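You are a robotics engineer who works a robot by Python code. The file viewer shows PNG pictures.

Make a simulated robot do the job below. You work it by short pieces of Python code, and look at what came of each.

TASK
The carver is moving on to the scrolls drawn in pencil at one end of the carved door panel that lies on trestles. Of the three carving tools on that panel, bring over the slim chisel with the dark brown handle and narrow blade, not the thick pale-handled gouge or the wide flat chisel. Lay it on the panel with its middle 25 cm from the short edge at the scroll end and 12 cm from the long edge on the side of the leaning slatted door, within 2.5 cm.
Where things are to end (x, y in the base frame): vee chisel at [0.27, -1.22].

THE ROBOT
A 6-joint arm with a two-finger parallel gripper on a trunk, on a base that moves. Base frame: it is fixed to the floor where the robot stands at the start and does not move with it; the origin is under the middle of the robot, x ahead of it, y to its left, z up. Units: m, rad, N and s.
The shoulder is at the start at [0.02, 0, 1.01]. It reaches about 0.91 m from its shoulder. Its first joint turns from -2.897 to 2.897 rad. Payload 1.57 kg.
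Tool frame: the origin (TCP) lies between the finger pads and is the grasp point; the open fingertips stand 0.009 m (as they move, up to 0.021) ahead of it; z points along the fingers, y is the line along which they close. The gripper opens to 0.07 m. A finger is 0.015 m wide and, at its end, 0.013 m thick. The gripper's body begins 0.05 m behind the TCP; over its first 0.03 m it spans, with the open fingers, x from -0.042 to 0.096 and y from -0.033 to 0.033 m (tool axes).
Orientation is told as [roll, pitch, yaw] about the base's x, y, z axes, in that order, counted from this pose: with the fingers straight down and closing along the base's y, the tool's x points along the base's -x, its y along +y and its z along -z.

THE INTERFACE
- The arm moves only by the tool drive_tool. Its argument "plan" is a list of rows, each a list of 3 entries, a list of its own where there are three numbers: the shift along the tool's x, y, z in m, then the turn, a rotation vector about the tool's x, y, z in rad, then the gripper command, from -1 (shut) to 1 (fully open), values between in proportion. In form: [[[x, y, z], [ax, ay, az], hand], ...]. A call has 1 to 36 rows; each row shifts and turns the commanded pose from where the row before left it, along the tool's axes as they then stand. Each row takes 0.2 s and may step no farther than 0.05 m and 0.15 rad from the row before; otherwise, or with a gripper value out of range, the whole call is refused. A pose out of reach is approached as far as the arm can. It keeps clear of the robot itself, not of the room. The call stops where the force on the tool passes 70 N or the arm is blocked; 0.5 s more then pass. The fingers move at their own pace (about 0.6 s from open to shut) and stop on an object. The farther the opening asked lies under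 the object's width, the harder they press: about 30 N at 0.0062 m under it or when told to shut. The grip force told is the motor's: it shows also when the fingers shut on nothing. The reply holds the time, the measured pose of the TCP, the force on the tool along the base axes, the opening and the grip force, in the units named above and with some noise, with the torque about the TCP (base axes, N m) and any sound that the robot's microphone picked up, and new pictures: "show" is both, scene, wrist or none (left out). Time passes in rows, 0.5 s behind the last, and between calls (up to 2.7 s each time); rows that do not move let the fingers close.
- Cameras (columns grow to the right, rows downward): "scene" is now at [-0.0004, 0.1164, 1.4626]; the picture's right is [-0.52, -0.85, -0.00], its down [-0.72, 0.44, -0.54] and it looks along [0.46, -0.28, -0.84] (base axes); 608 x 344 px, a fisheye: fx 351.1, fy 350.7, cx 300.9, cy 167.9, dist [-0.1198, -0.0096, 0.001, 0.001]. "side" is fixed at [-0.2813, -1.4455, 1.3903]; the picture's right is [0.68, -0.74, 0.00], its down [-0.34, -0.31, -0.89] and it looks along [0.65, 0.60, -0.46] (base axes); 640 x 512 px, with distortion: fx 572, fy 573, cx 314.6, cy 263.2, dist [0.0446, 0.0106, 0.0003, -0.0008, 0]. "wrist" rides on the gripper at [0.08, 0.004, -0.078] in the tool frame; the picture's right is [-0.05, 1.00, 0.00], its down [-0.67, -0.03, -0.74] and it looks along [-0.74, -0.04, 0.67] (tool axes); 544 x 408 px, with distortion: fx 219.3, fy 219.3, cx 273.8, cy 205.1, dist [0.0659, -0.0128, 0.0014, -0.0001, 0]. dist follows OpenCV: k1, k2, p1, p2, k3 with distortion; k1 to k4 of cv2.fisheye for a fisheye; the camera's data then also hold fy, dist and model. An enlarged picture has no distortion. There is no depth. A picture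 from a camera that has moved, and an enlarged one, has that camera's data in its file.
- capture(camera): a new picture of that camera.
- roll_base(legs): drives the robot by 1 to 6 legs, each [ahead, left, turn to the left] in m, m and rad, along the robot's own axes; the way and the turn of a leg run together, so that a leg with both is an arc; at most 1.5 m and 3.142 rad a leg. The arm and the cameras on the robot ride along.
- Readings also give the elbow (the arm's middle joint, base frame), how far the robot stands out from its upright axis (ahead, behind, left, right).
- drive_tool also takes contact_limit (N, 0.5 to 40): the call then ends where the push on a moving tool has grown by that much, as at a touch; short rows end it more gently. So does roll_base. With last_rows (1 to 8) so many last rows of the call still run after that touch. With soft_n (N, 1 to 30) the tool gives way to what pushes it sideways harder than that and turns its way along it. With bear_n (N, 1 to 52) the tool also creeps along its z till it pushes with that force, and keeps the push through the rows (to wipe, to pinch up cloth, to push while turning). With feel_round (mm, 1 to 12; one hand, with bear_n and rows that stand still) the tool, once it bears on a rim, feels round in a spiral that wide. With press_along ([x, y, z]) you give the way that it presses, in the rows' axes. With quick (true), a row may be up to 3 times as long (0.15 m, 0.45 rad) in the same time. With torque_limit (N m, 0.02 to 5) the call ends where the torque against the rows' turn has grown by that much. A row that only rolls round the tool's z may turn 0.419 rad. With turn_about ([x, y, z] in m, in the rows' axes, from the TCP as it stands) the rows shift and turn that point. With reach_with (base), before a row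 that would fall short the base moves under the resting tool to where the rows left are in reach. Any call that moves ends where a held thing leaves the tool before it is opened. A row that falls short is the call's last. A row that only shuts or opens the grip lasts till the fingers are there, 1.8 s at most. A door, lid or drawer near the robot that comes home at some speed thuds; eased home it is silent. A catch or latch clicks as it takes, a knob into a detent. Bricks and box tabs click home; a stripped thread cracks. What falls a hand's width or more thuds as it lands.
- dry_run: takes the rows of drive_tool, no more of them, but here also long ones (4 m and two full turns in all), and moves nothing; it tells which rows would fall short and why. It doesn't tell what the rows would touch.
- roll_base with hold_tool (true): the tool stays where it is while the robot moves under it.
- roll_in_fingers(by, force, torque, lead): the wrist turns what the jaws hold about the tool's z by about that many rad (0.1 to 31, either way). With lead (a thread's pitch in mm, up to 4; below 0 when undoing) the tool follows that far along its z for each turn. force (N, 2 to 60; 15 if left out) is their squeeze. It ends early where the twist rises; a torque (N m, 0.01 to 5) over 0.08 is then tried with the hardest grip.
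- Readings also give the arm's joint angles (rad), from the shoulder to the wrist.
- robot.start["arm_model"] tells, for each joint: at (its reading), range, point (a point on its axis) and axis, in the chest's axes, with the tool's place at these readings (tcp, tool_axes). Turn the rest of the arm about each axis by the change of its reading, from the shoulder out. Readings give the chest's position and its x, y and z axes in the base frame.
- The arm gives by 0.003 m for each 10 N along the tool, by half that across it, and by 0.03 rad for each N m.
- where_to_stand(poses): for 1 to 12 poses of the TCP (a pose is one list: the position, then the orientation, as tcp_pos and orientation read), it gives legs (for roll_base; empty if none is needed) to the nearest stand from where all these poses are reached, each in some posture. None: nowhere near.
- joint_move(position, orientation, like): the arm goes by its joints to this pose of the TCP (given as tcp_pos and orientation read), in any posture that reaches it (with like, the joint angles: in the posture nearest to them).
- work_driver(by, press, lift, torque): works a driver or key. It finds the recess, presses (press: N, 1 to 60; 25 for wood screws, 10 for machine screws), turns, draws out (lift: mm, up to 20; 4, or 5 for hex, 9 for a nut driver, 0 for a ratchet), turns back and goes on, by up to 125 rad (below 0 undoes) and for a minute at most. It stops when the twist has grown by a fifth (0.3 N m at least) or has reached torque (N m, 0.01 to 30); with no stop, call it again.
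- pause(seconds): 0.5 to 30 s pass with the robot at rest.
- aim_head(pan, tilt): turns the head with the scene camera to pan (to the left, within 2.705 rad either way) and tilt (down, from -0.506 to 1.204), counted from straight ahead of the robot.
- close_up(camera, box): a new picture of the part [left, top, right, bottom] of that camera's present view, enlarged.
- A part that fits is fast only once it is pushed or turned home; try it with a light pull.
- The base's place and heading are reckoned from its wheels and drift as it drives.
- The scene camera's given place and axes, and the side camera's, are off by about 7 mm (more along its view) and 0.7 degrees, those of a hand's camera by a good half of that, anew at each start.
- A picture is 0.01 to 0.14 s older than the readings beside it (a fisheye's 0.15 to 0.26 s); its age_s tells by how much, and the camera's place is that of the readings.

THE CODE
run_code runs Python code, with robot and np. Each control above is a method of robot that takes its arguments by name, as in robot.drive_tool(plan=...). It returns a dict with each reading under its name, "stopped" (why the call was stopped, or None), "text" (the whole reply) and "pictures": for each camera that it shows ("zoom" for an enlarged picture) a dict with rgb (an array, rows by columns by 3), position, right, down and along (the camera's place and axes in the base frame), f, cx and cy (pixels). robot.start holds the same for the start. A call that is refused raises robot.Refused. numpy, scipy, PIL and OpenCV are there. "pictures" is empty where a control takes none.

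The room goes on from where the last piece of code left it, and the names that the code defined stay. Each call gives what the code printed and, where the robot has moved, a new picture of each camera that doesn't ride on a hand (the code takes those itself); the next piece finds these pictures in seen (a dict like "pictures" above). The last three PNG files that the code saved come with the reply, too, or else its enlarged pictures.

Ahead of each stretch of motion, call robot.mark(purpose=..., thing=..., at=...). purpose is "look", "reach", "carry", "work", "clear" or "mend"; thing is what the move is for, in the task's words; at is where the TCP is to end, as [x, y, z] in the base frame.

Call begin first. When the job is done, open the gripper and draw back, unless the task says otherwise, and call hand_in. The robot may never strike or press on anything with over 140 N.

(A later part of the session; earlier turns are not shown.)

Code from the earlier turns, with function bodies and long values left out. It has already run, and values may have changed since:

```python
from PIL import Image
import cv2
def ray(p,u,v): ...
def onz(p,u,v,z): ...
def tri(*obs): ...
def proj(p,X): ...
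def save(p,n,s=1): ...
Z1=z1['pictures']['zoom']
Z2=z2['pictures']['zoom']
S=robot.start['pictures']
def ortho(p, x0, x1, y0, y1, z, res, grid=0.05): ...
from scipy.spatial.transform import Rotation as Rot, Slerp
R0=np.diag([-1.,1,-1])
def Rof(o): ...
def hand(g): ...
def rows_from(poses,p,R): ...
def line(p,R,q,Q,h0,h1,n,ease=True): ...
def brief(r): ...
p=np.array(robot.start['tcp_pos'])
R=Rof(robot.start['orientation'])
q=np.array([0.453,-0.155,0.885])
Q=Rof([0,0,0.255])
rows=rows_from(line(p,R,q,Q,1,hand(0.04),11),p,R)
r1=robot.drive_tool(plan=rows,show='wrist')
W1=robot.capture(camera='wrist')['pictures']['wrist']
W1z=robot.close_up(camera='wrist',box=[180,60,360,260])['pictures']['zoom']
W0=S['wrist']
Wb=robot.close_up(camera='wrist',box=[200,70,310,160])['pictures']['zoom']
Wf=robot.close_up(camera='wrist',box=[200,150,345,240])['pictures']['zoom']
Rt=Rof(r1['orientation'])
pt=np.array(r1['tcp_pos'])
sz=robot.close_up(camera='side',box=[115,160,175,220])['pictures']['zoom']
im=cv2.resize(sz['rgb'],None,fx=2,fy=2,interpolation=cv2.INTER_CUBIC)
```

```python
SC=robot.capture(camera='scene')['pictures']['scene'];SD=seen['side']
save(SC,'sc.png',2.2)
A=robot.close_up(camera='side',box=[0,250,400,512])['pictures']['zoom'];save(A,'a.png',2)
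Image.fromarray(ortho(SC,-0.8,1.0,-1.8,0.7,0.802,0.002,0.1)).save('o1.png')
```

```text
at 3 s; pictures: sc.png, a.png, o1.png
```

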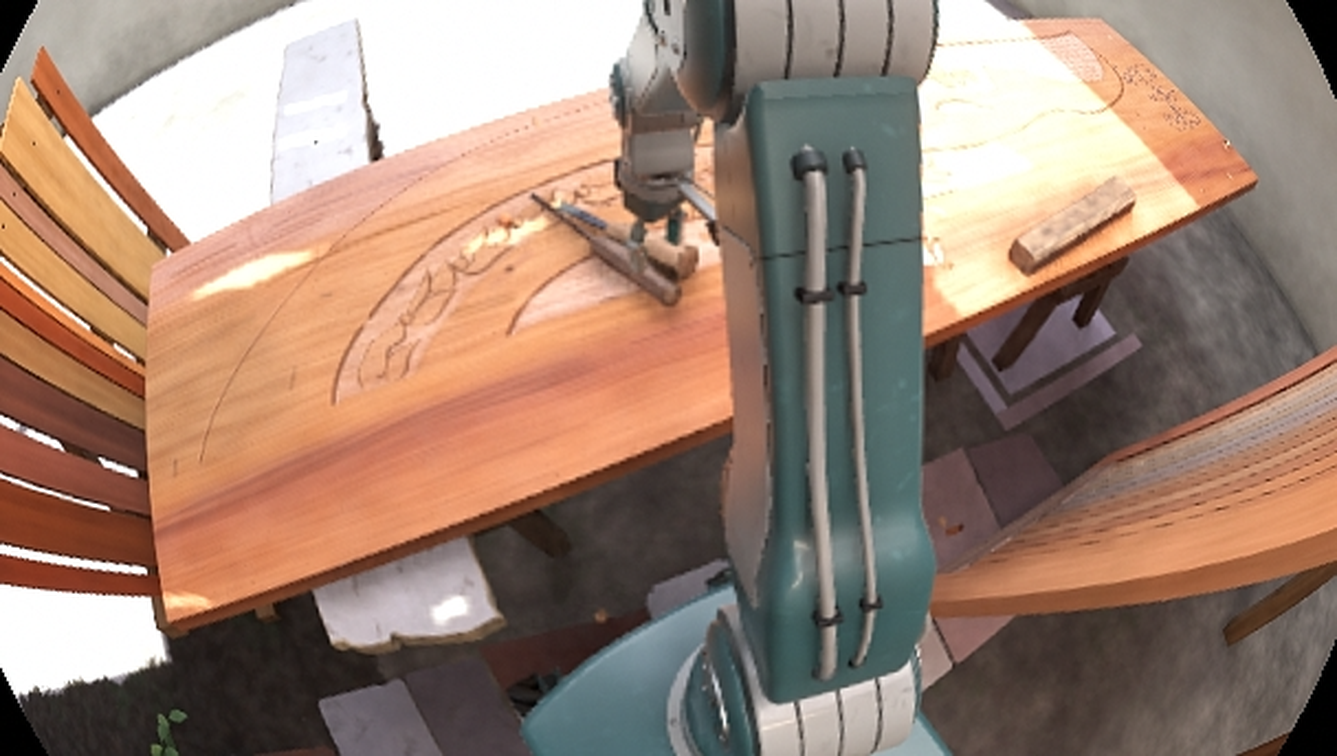

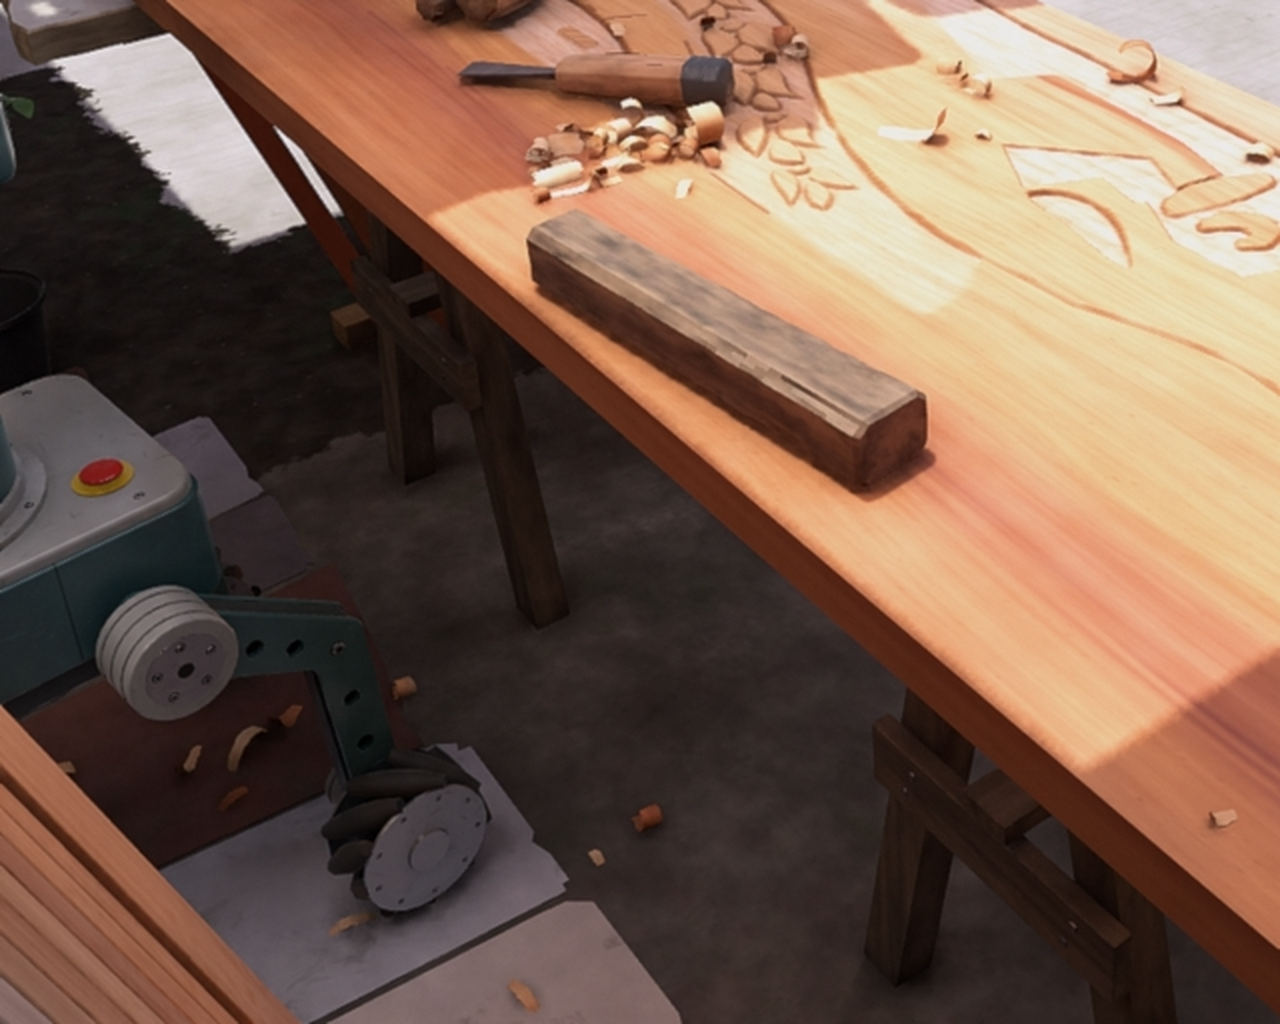

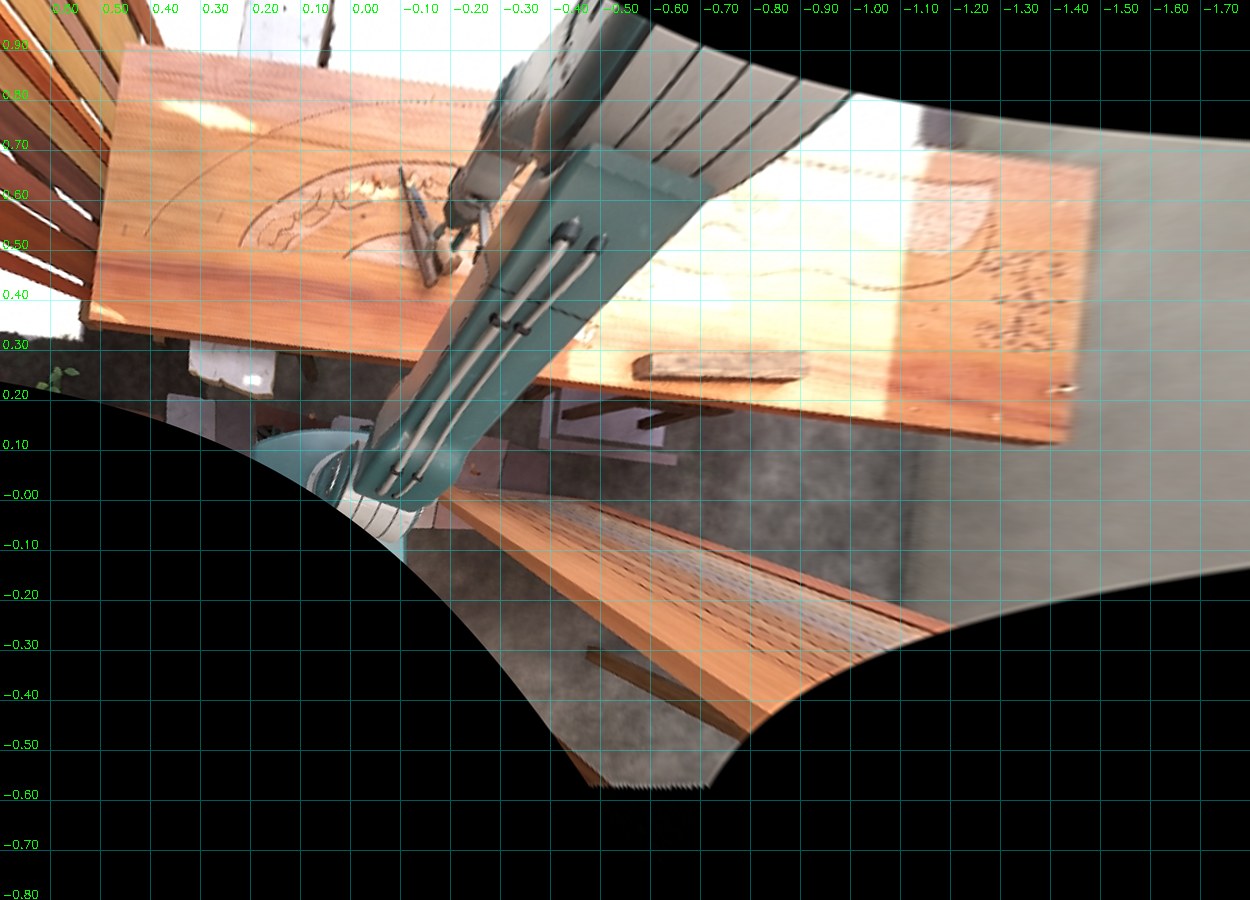

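```python
k=1/2.2
for n,(u,v) in dict(door_near=(930,603),door_far=(1100,458),prop=(1230,642),trestle1=(1003,367),trestle2=(1083,326),plate1=(1008,430),plate2=(1141,343),wall=(1330,345),wall2=(1240,215)).items():
    print(n,onz(SC,u*k,v*k,0))
print('wheel',onz(A,430/2,850/2,0.076),'feet',onz(A,540/2,625/2,0),onz(A,900/2,982/2,0))
robot.mark(purpose='look',thing='way round the leaning slatted door',at=list(r1['tcp_pos']))
h1=robot.aim_head(pan=-2.15,tilt=0.65);print(h1['text'])
H1=robot.capture(camera='scene')['pictures']['scene'];save(H1,'h1.png',2.2)
Image.fromarray(ortho(H1,-3.0,1.5,-3.5,1.5,0.0,0.004,0.25)).save('o1.png')
```

```text
door_near [ 0.0232 -0.5424  0.    ]
door_far [ 0.0112 -1.1575  0.    ]
prop [-0.7009 -1.1969  0.    ]
trestle1 [ 0.3628 -1.0941  0.    ]
trestle2 [ 0.3158 -1.4291  0.    ]
plate1 [ 0.227  -0.9772  0.    ]
plate2 [ 0.1603 -1.5842  0.    ]
wall [-0.5212 -2.7553 -0.    ]
wall2 [ 0.2065 -2.773   0.    ]
wheel [ 0.2505 -0.2507  0.076 ] feet [0.538  0.0077 0.    ] [ 0.4814 -0.6179  0.    ]
clock: 5.4
tcp_pos: [0.4537, -0.1556, 0.8836]
orientation: [0.001, -0.001, 0.254]
contact_force: [-0.1, 0.0, 1.0]
torque: [-0.01, 0.0, 0.04]
finger_gap: 0.0407
grasp_force: 0.1
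joint angles: [0.344, 0.464, 0.0, 1.95, 0.002, 0.731, -0.6]
elbow: [0.2026, -0.0667, 1.3156]
robot x, y, heading: [0.0035, -0.0011, 0.003]
stands out: [0.511, 0.346, 0.315, 0.315]
chest position: [-0.0024, 0.0001, 1.0098]
chest axes: [[1.0, 0.0, 0.0018], [0.0, 1.0, -0.0001], [-0.0018, 0.0001, 1.0]]
head pan, tilt: [-2.149, 0.648]
at 5 s; pictures: scene, side, h1.png, o1.png
```

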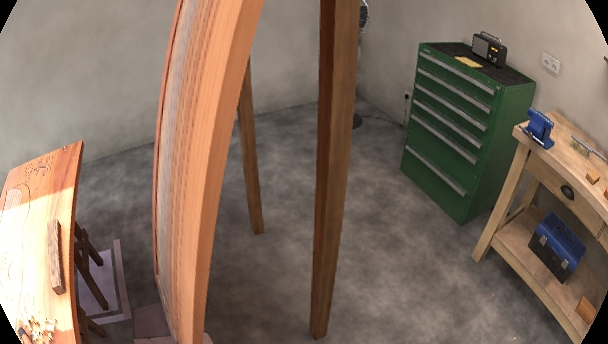

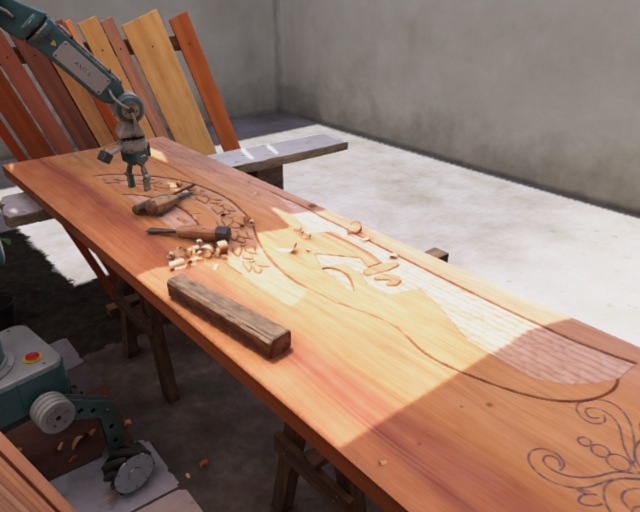

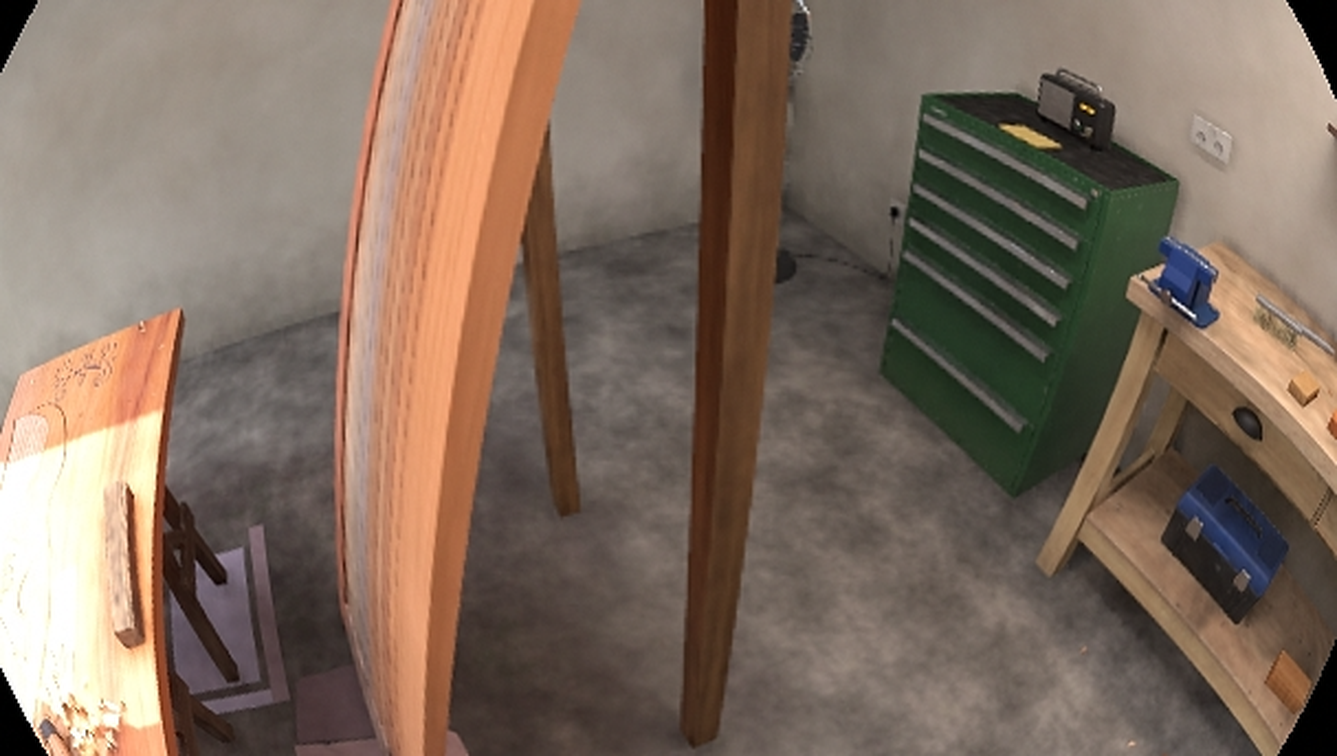

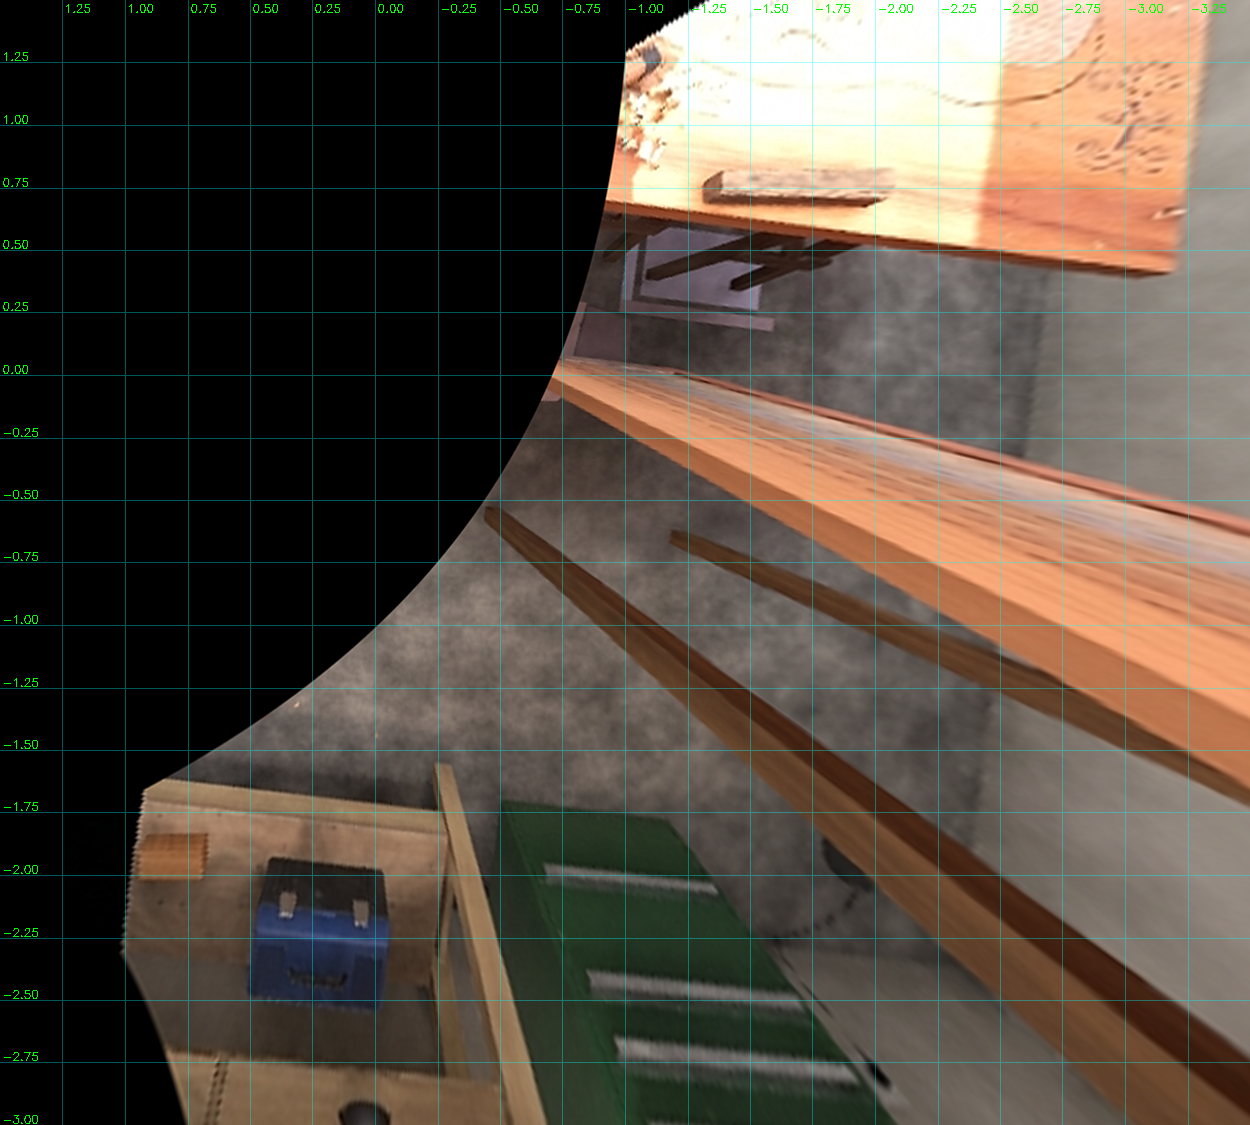

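```python
yaw=0.254
av=np.array([np.cos(yaw),np.sin(yaw),0]);nv=np.array([-np.sin(yaw),np.cos(yaw),0]);zv=np.array([0,0,1.])
p=np.array(h1['tcp_pos']);R=Rof(h1['orientation']);Q=Rof([0,0,yaw])
g1=np.array(r1['tcp_pos'])-0.0205*av-0.001*nv;g1[2]=0.826
poses=[]
for sxy,sz_ in [(.35,.05),(.8,.15),(1,.32),(1,.52),(1,.72),(1,.87),(1,.96),(1,1)]:
    x=p+(g1-p)*np.array([sxy,sxy,sz_]);poses.append((x,Q,hand(0.035)))
robot.mark(purpose='reach',thing='slim chisel with the dark brown handle',at=list(map(float,g1)))
r2=robot.drive_tool(plan=rows_from(poses,p,R),contact_limit=6);brief(r2);print(g1)
W2=robot.close_up(camera='wrist',box=[190,130,350,270])['pictures']['zoom'];save(W2,'w.png',2)
s2=robot.close_up(camera='side',box=[115,170,175,230])['pictures']['zoom'];save(s2,'s.png',1.6)
```

```text
{'stopped': "stopped in row 6: the force on the tool changed by as much as was asked; the commanded pose now lies on the row's line, as far along as the tool got", 'clock': 8.3, 'tcp_pos': [0.4335, -0.1617, 0.8443], 'orientation': [0.001, -0.003, 0.254], 'contact_force': [-0.6, -1.0, -0.5], 'torque': [0.02, 0.05, 0.03], 'finger_gap': 0.0345, 'grasp_force': 0.1, 'joint angles': [0.374, 0.513, 0.0, 2.021, 0.003, 0.609, -0.632], 'elbow': [0.2176, -0.0775, 1.305], 'robot x, y, heading': [0.0035, -0.0011, 0.003], 'stands out': [0.492, 0.346, 0.315, 0.315]}
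[ 0.4337 -0.162   0.826 ]
at 8 s; pictures: scene, side, w.png, s.png
```

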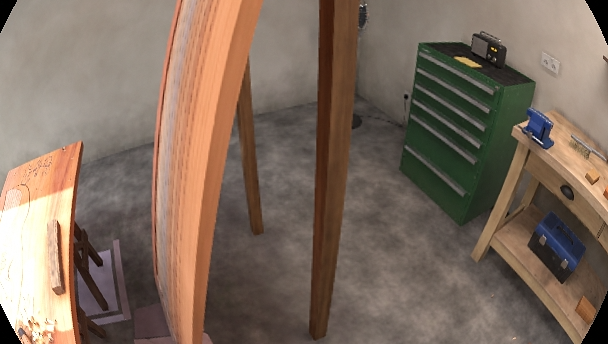

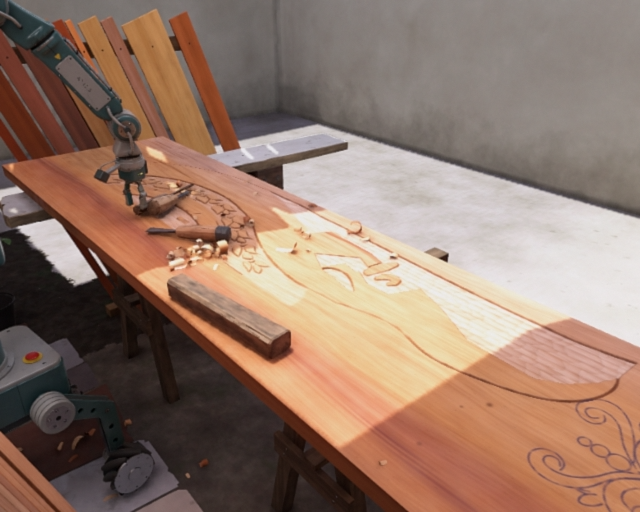

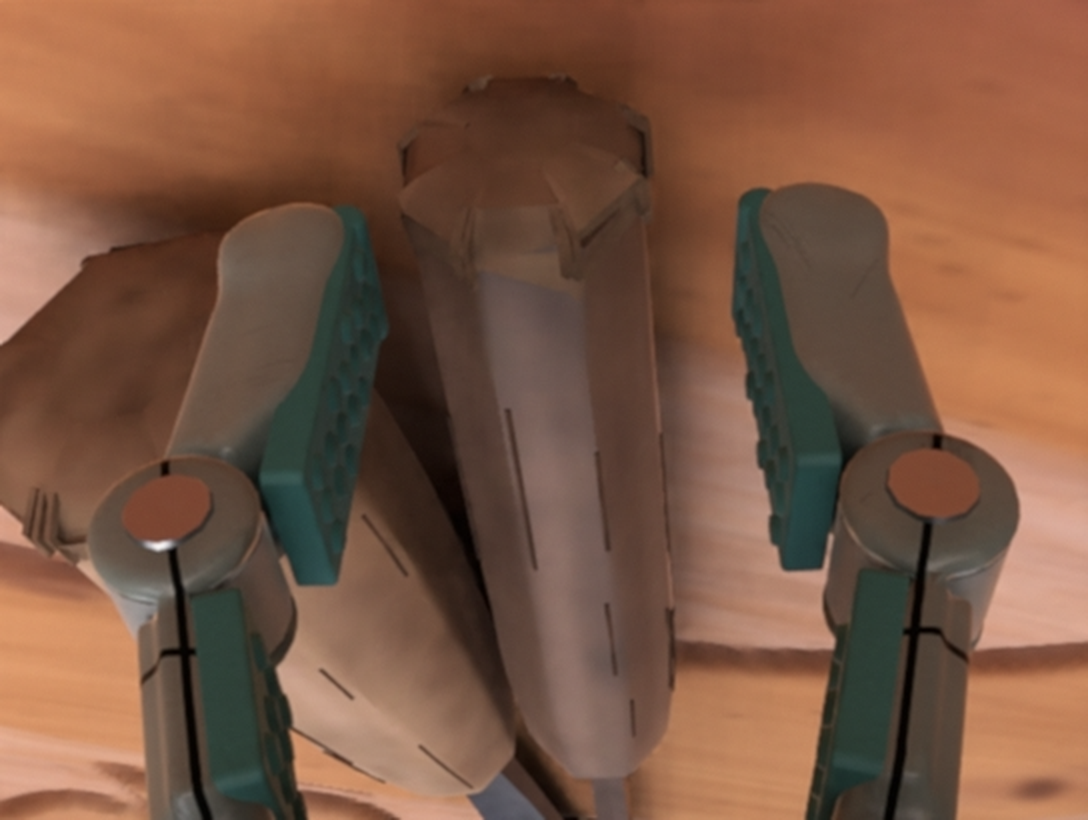

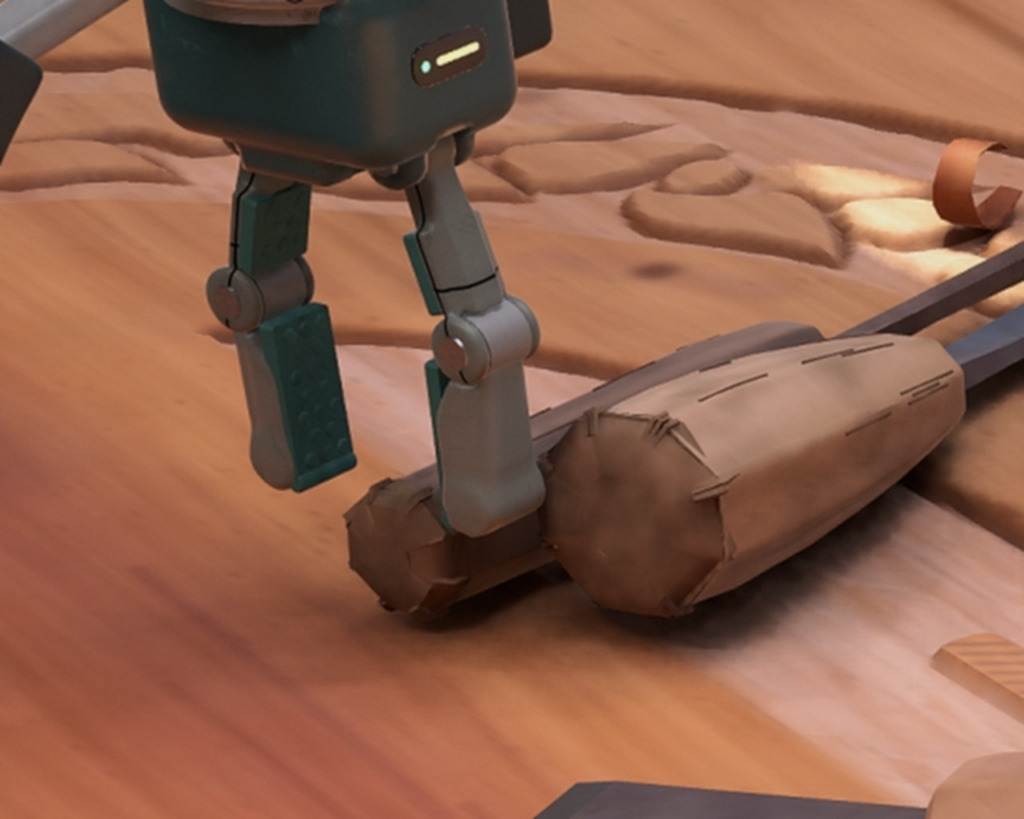

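```python
p=np.array(r2['tcp_pos']);R=Rof(r2['orientation'])
g1=p-0.0005*av;g1[2]=0.8265
poses=line(p,R,g1,R,hand(0.035),hand(0.035),3,ease=False)
r3=robot.drive_tool(plan=rows_from(poses,p,R),contact_limit=8);brief(r3)
if r3['stopped'] is None:
    r3=robot.drive_tool(plan=[[[0,0,0],[0,0,0],-1]]);brief(r3)
W2=robot.close_up(camera='wrist',box=[170,130,370,280])['pictures']['zoom'];save(W2,'w.png',2)
s2=robot.close_up(camera='side',box=[115,170,175,230])['pictures']['zoom'];save(s2,'s.png',1.6)
```

```text
{'stopped': None, 'clock': 9.4, 'tcp_pos': [0.4327, -0.1606, 0.8259], 'orientation': [0.001, -0.003, 0.254], 'contact_force': [-0.1, 0.0, 0.1], 'torque': [-0.05, 0.0, 0.01], 'finger_gap': 0.0345, 'grasp_force': 0.0, 'joint angles': [0.372, 0.548, 0.0, 2.03, 0.003, 0.565, -0.63], 'elbow': [0.2265, -0.0821, 1.2951], 'robot x, y, heading': [0.0035, -0.0011, 0.003], 'stands out': [0.49, 0.346, 0.315, 0.315]}
{'stopped': None, 'clock': 9.9, 'tcp_pos': [0.4328, -0.161, 0.8261], 'orientation': [-0.004, 0.004, 0.254], 'contact_force': [-0.1, -0.2, 0.4], 'torque': [0.0, 0.02, 0.01], 'finger_gap': 0.0236, 'grasp_force': 29.8, 'joint angles': [0.37, 0.548, 0.0, 2.028, -0.01, 0.567, -0.614], 'elbow': [0.2265, -0.0821, 1.2951], 'robot x, y, heading': [0.0035, -0.0011, 0.003], 'stands out': [0.491, 0.346, 0.315, 0.315]}
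at 10 s; pictures: scene, side, w.png, s.png
```

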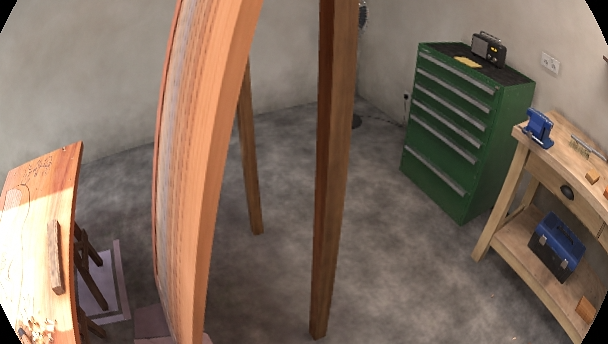

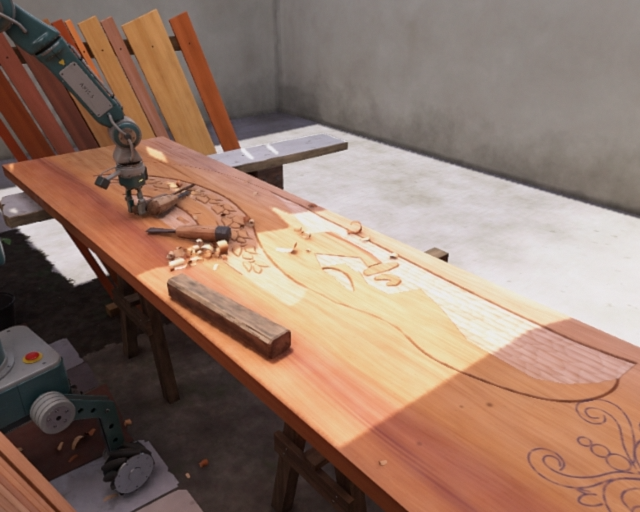

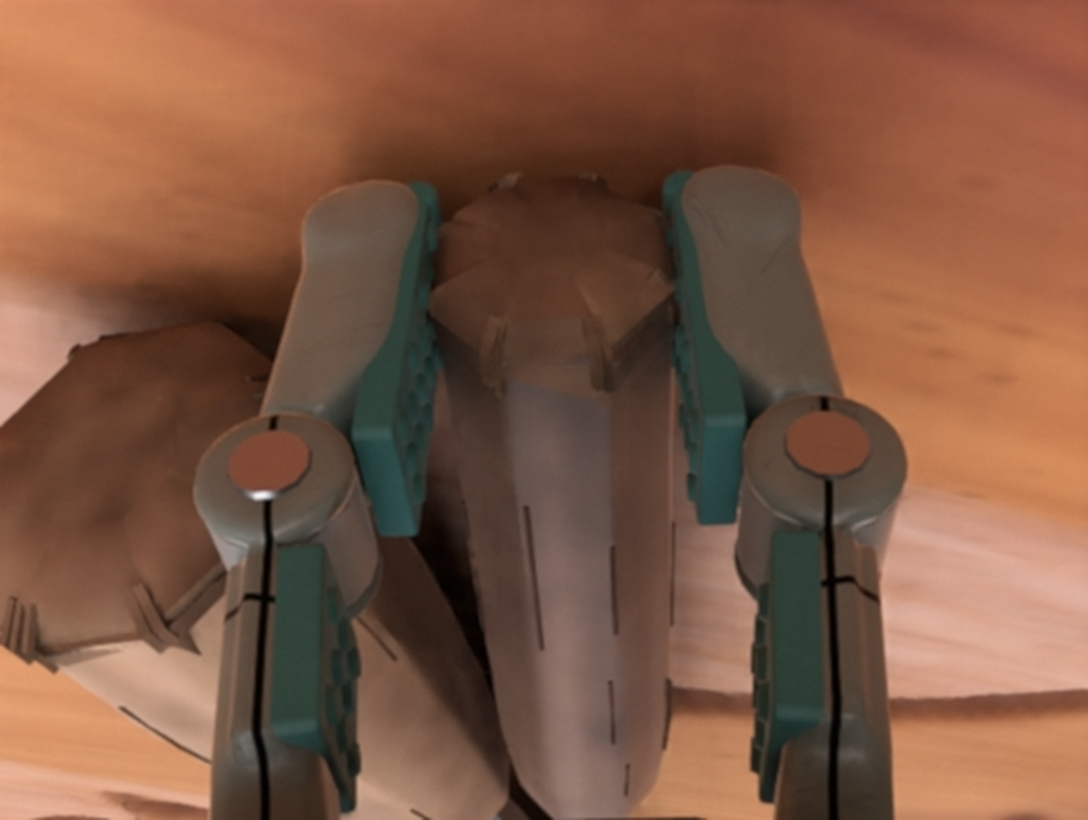

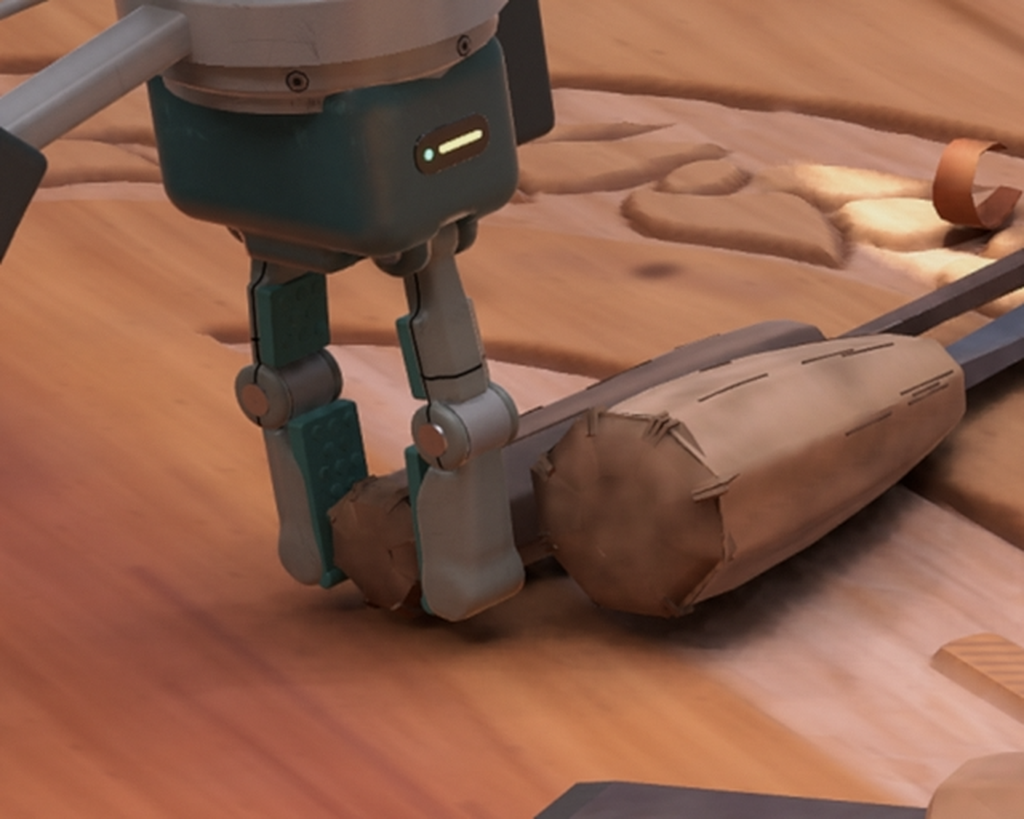

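```python
p=np.array(r3['tcp_pos']);R=Rof([0,0,yaw])
poses=[(p+nv*0.029*s+zv*dz,R,-1) for s,dz in [(.12,.002),(.5,.003),(.88,.002),(1,0)]]
robot.mark(purpose='work',thing='slim chisel with the dark brown handle',at=list(map(float,poses[-1][0])))
r4=robot.drive_tool(plan=rows_from(poses,p,R));brief(r4)
W3=robot.close_up(camera='wrist',box=[150,130,390,300])['pictures']['zoom'];save(W3,'w.png',2)
s3=robot.close_up(camera='side',box=[110,160,200,230])['pictures']['zoom'];save(s3,'s.png',1.6)
Image.fromarray(ortho(W3,0.40,0.60,-0.22,-0.06,0.816,0.0002,0.01)).save('o1.png')
```

```text
{'stopped': None, 'clock': 11.1, 'tcp_pos': [0.4245, -0.1335, 0.8264], 'orientation': [-0.005, 0.006, 0.254], 'contact_force': [0.6, -1.0, 0.4], 'torque': [-0.01, 0.01, -0.03], 'finger_gap': 0.0236, 'grasp_force': 29.9, 'joint angles': [0.316, 0.52, 0.0, 2.084, -0.014, 0.543, -0.559], 'elbow': [0.2225, -0.0635, 1.3063], 'robot x, y, heading': [0.0035, -0.0011, 0.003], 'stands out': [0.482, 0.346, 0.315, 0.315]}
at 11 s; pictures: scene, side, w.png, s.png, o1.png
```

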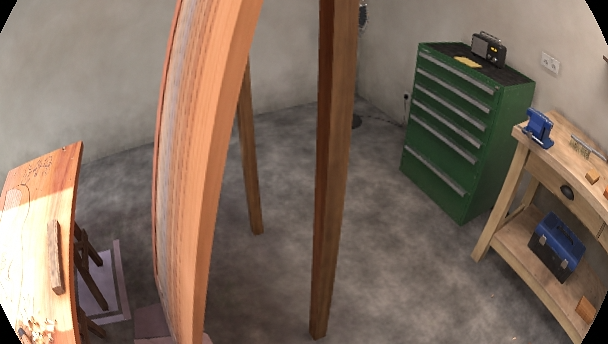

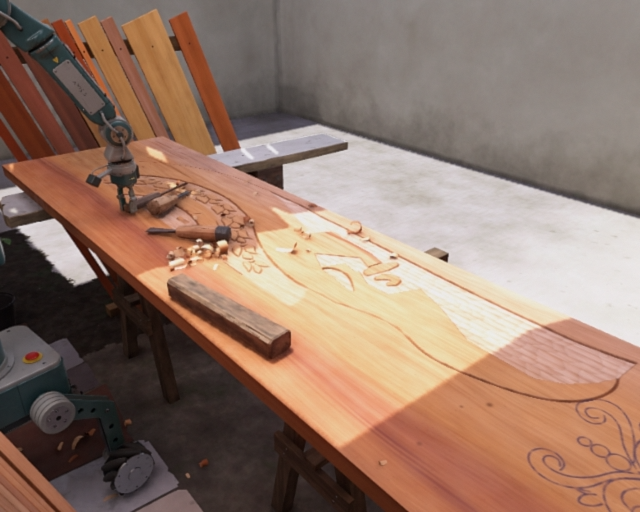

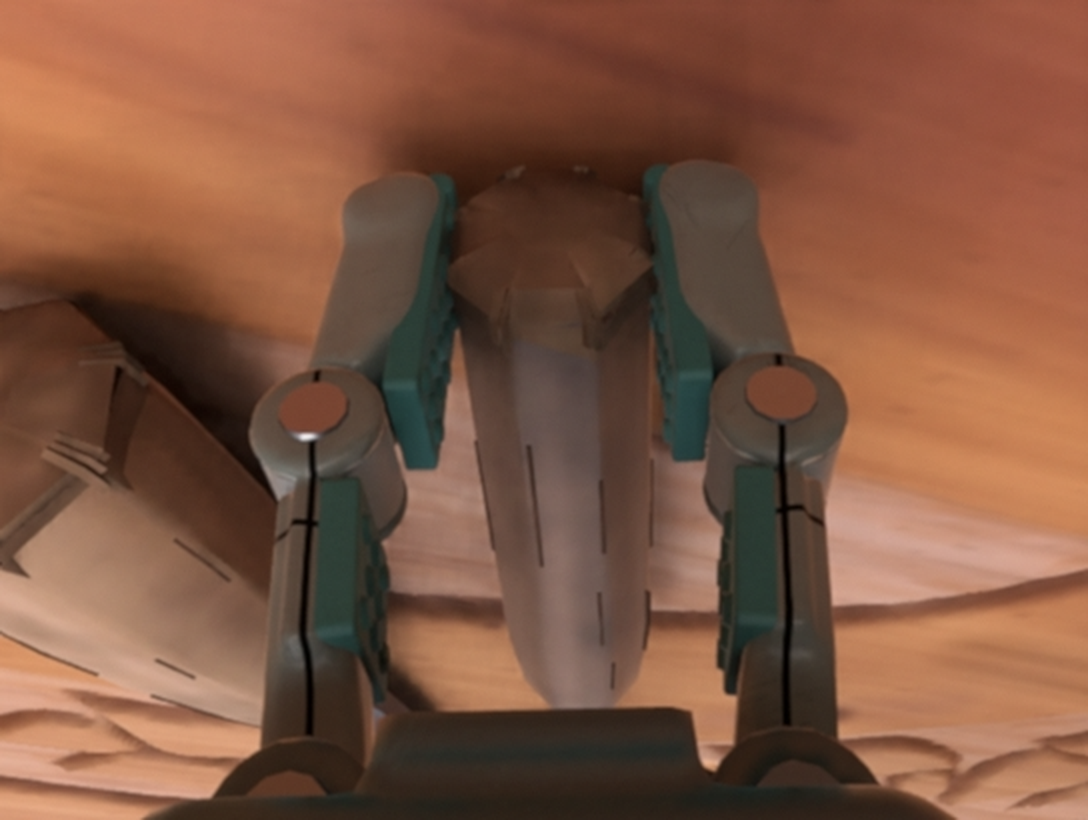

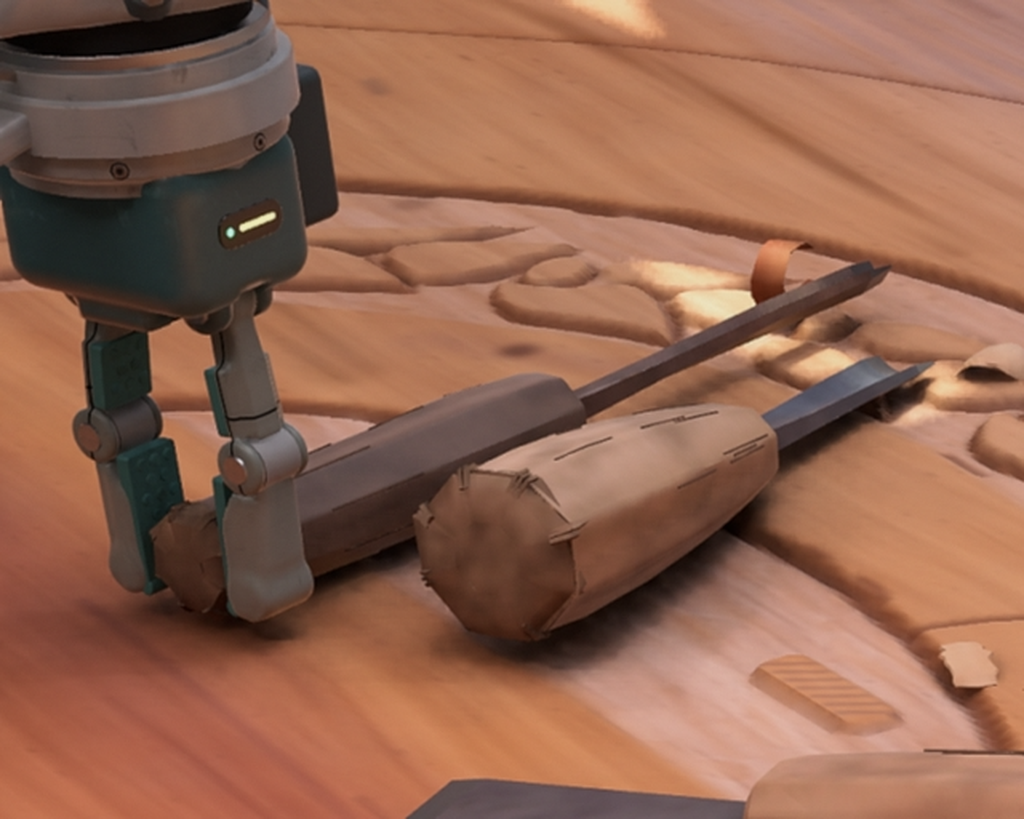

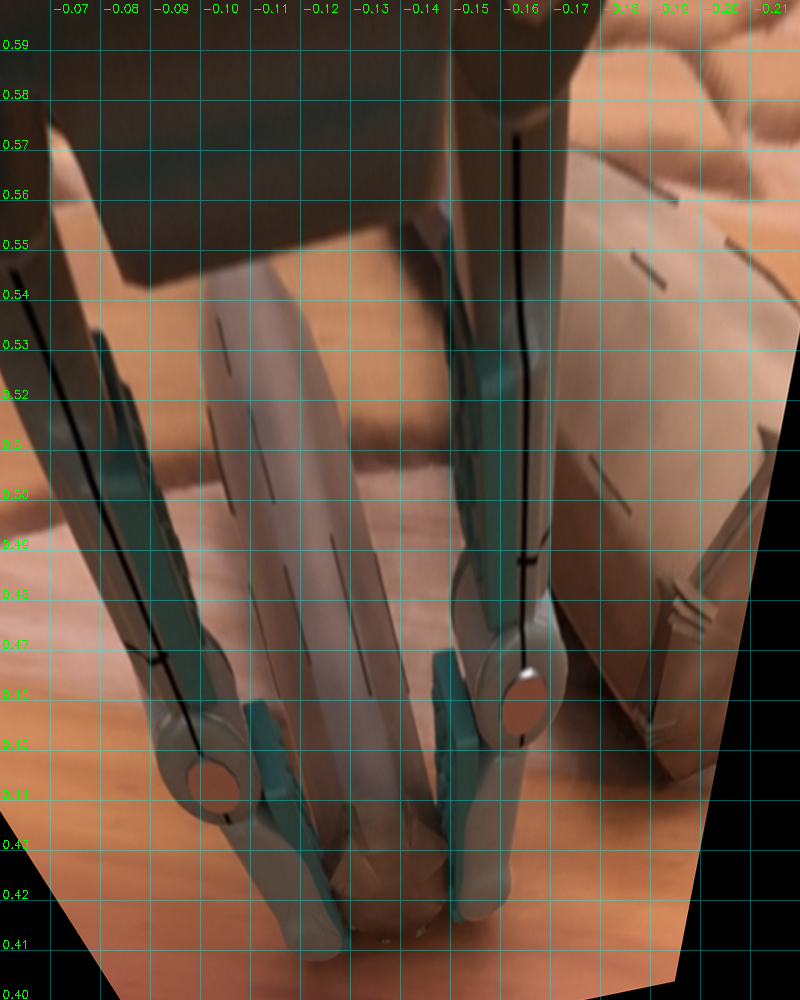

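```python
p=np.array(r4['tcp_pos']);R=Rof([0,0,yaw])
print(Rof(r4['orientation']).T@(W3['position']-p))
yaw2=0.236;av2=np.array([np.cos(yaw2),np.sin(yaw2),0]);Q=Rof([0,0,yaw2])
g2=p+0.079*av2;g2[2]=0.8268
poses=[(p,R,hand(0.039))]+line(p,R,g2,Q,hand(0.039),hand(0.039),5)
robot.mark(purpose='reach',thing='slim chisel with the dark brown handle',at=list(map(float,g2)))
r5=robot.drive_tool(plan=rows_from(poses,p,R)+[[[0,0,0],[0,0,0],-1]]);brief(r5);print(g2)
W4=robot.close_up(camera='wrist',box=[100,0,440,300])['pictures']['zoom'];save(W4,'w.png',2)
s4=robot.close_up(camera='side',box=[110,160,200,230])['pictures']['zoom'];save(s4,'s.png',1.6)
```

```text
[ 0.0804  0.0013 -0.0785]
{'stopped': None, 'clock': 13.9, 'tcp_pos': [0.502, -0.1159, 0.8272], 'orientation': [-0.001, 0.004, 0.239], 'contact_force': [0.0, -0.3, -0.2], 'torque': [-0.02, 0.01, 0.01], 'finger_gap': 0.0261, 'grasp_force': 30.2, 'joint angles': [0.234, 0.644, 0.0, 1.836, -0.007, 0.665, -0.469], 'elbow': [0.2627, -0.0555, 1.277], 'robot x, y, heading': [0.0035, -0.0011, 0.003], 'stands out': [0.557, 0.346, 0.315, 0.315]}
[ 0.5013 -0.115   0.8268]
at 14 s; pictures: scene, side, w.png, s.png
```

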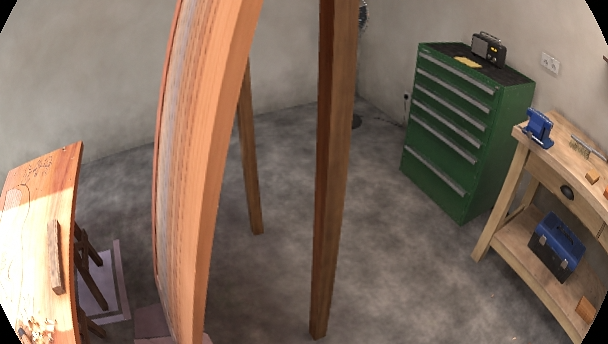

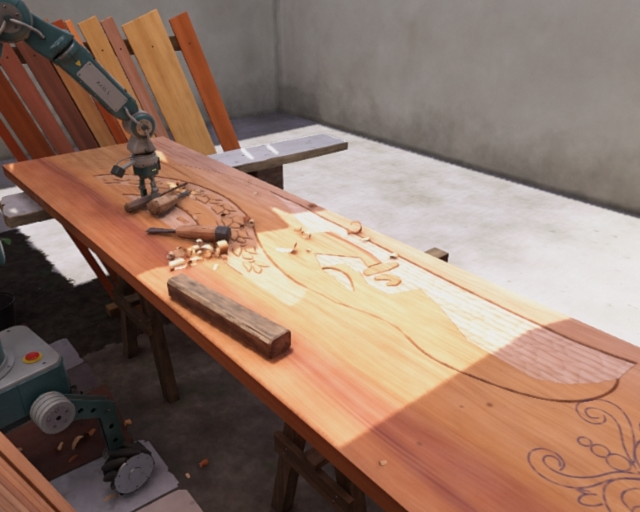

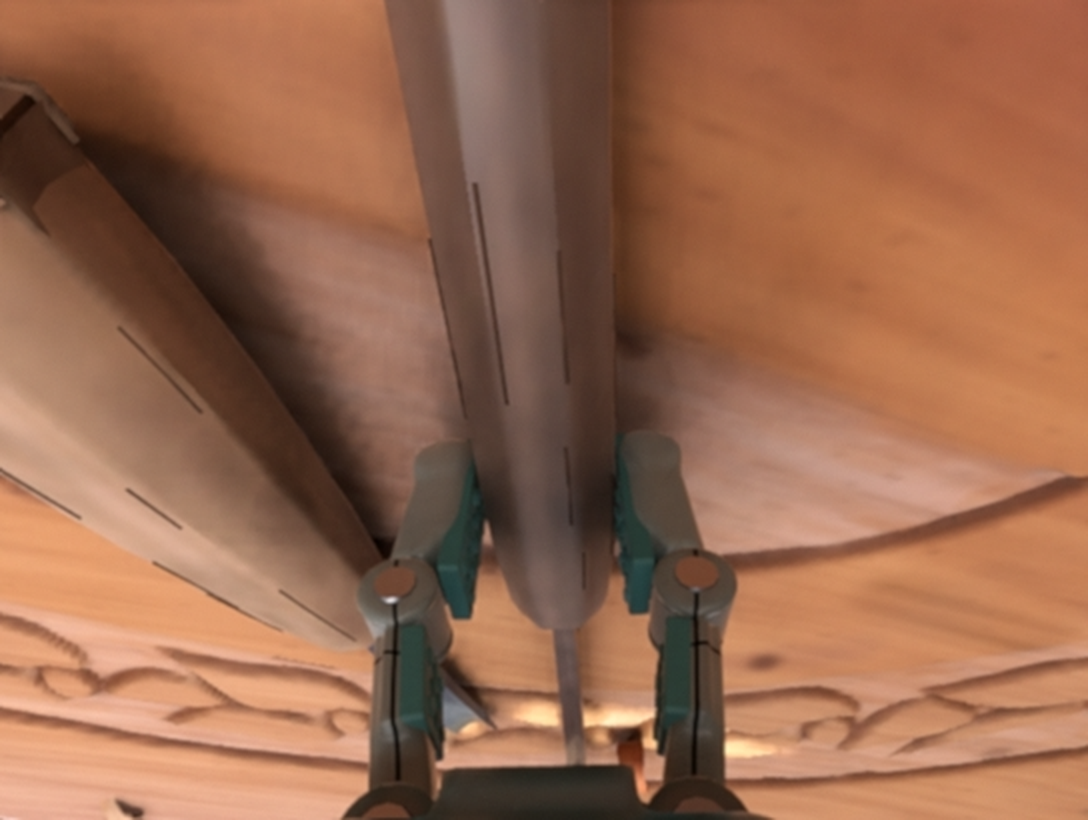

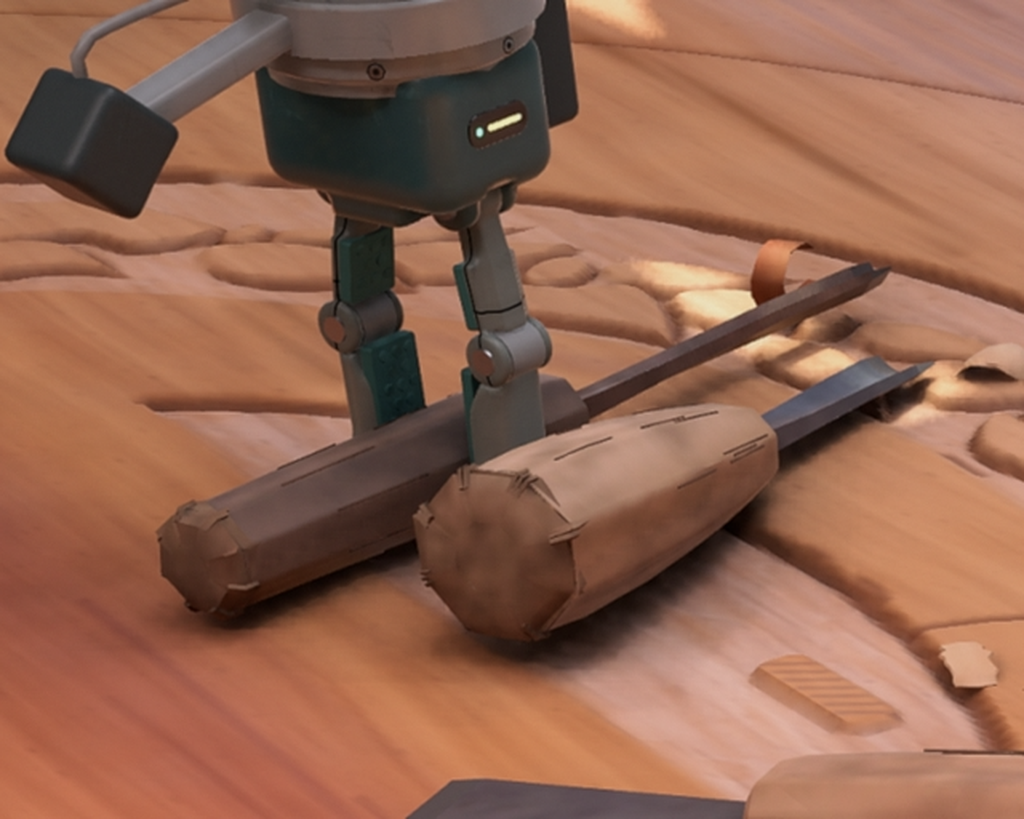

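```python
def bez(P,t):
    P=[np.array(x,float) for x in P]
    while len(P)>1: P=[a*(1-t)+b*t for a,b in zip(P[:-1],P[1:])]
    return P[0]
def sm(t): t=np.clip(t,0,1); return t*t*(3-2*t)
p=np.array(r5['tcp_pos']);R=Rof([0,0,0.237]);gz=r5['tcp_pos'][2]
q=np.array([0.305,0.0,0.94]);n=14
poses=[(bez([p,p+zv*0.12,[0.45,-0.08,0.94],q],sm(i/n)),Rof([0,0,0.237+(1.1-0.237)*sm((i-3)/(n-3))]),-1) for i in range(1,n+1)]
rows=rows_from(poses,p,R);d=robot.dry_run(plan=rows)['text'];print(d)
assert 'every row' in d
robot.mark(purpose='carry',thing='slim chisel with the dark brown handle',at=list(map(float,q)))
r6=robot.drive_tool(plan=rows);brief(r6)
robot.mark(purpose='look',thing='floor behind the robot',at=list(map(float,q)))
h2=robot.aim_head(pan=-2.7,tilt=0.85)
H2=robot.capture(camera='scene')['pictures']['scene'];save(H2,'h2.png',2.2);print(H1['position'],H2['position'])
Image.fromarray(ortho(H2,-2.5,0.5,-2.0,2.0,0.0,0.004,0.25)).save('o1.png')
save(robot.capture(camera='wrist')['pictures']['wrist'],'w.png',1.5)
```

```text
every row is in reach
{'stopped': None, 'clock': 17.7, 'tcp_pos': [0.305, -0.0011, 0.9391], 'orientation': [0.001, 0.005, 1.102], 'contact_force': [-0.2, 0.0, -1.4], 'torque': [-0.03, -0.01, -0.01], 'finger_gap': 0.0261, 'grasp_force': 29.4, 'joint angles': [0.002, -0.042, 0.0, 2.459, -0.005, 0.73, -1.101], 'elbow': [0.0476, 0.0008, 1.3728], 'robot x, y, heading': [0.0035, -0.0011, 0.003], 'stands out': [0.353, 0.346, 0.315, 0.315]}
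[-0.1137  0.0757  1.4926] [-0.139   0.119   1.4746]
at 19 s; pictures: scene, side, h2.png, o1.png, w.png
```

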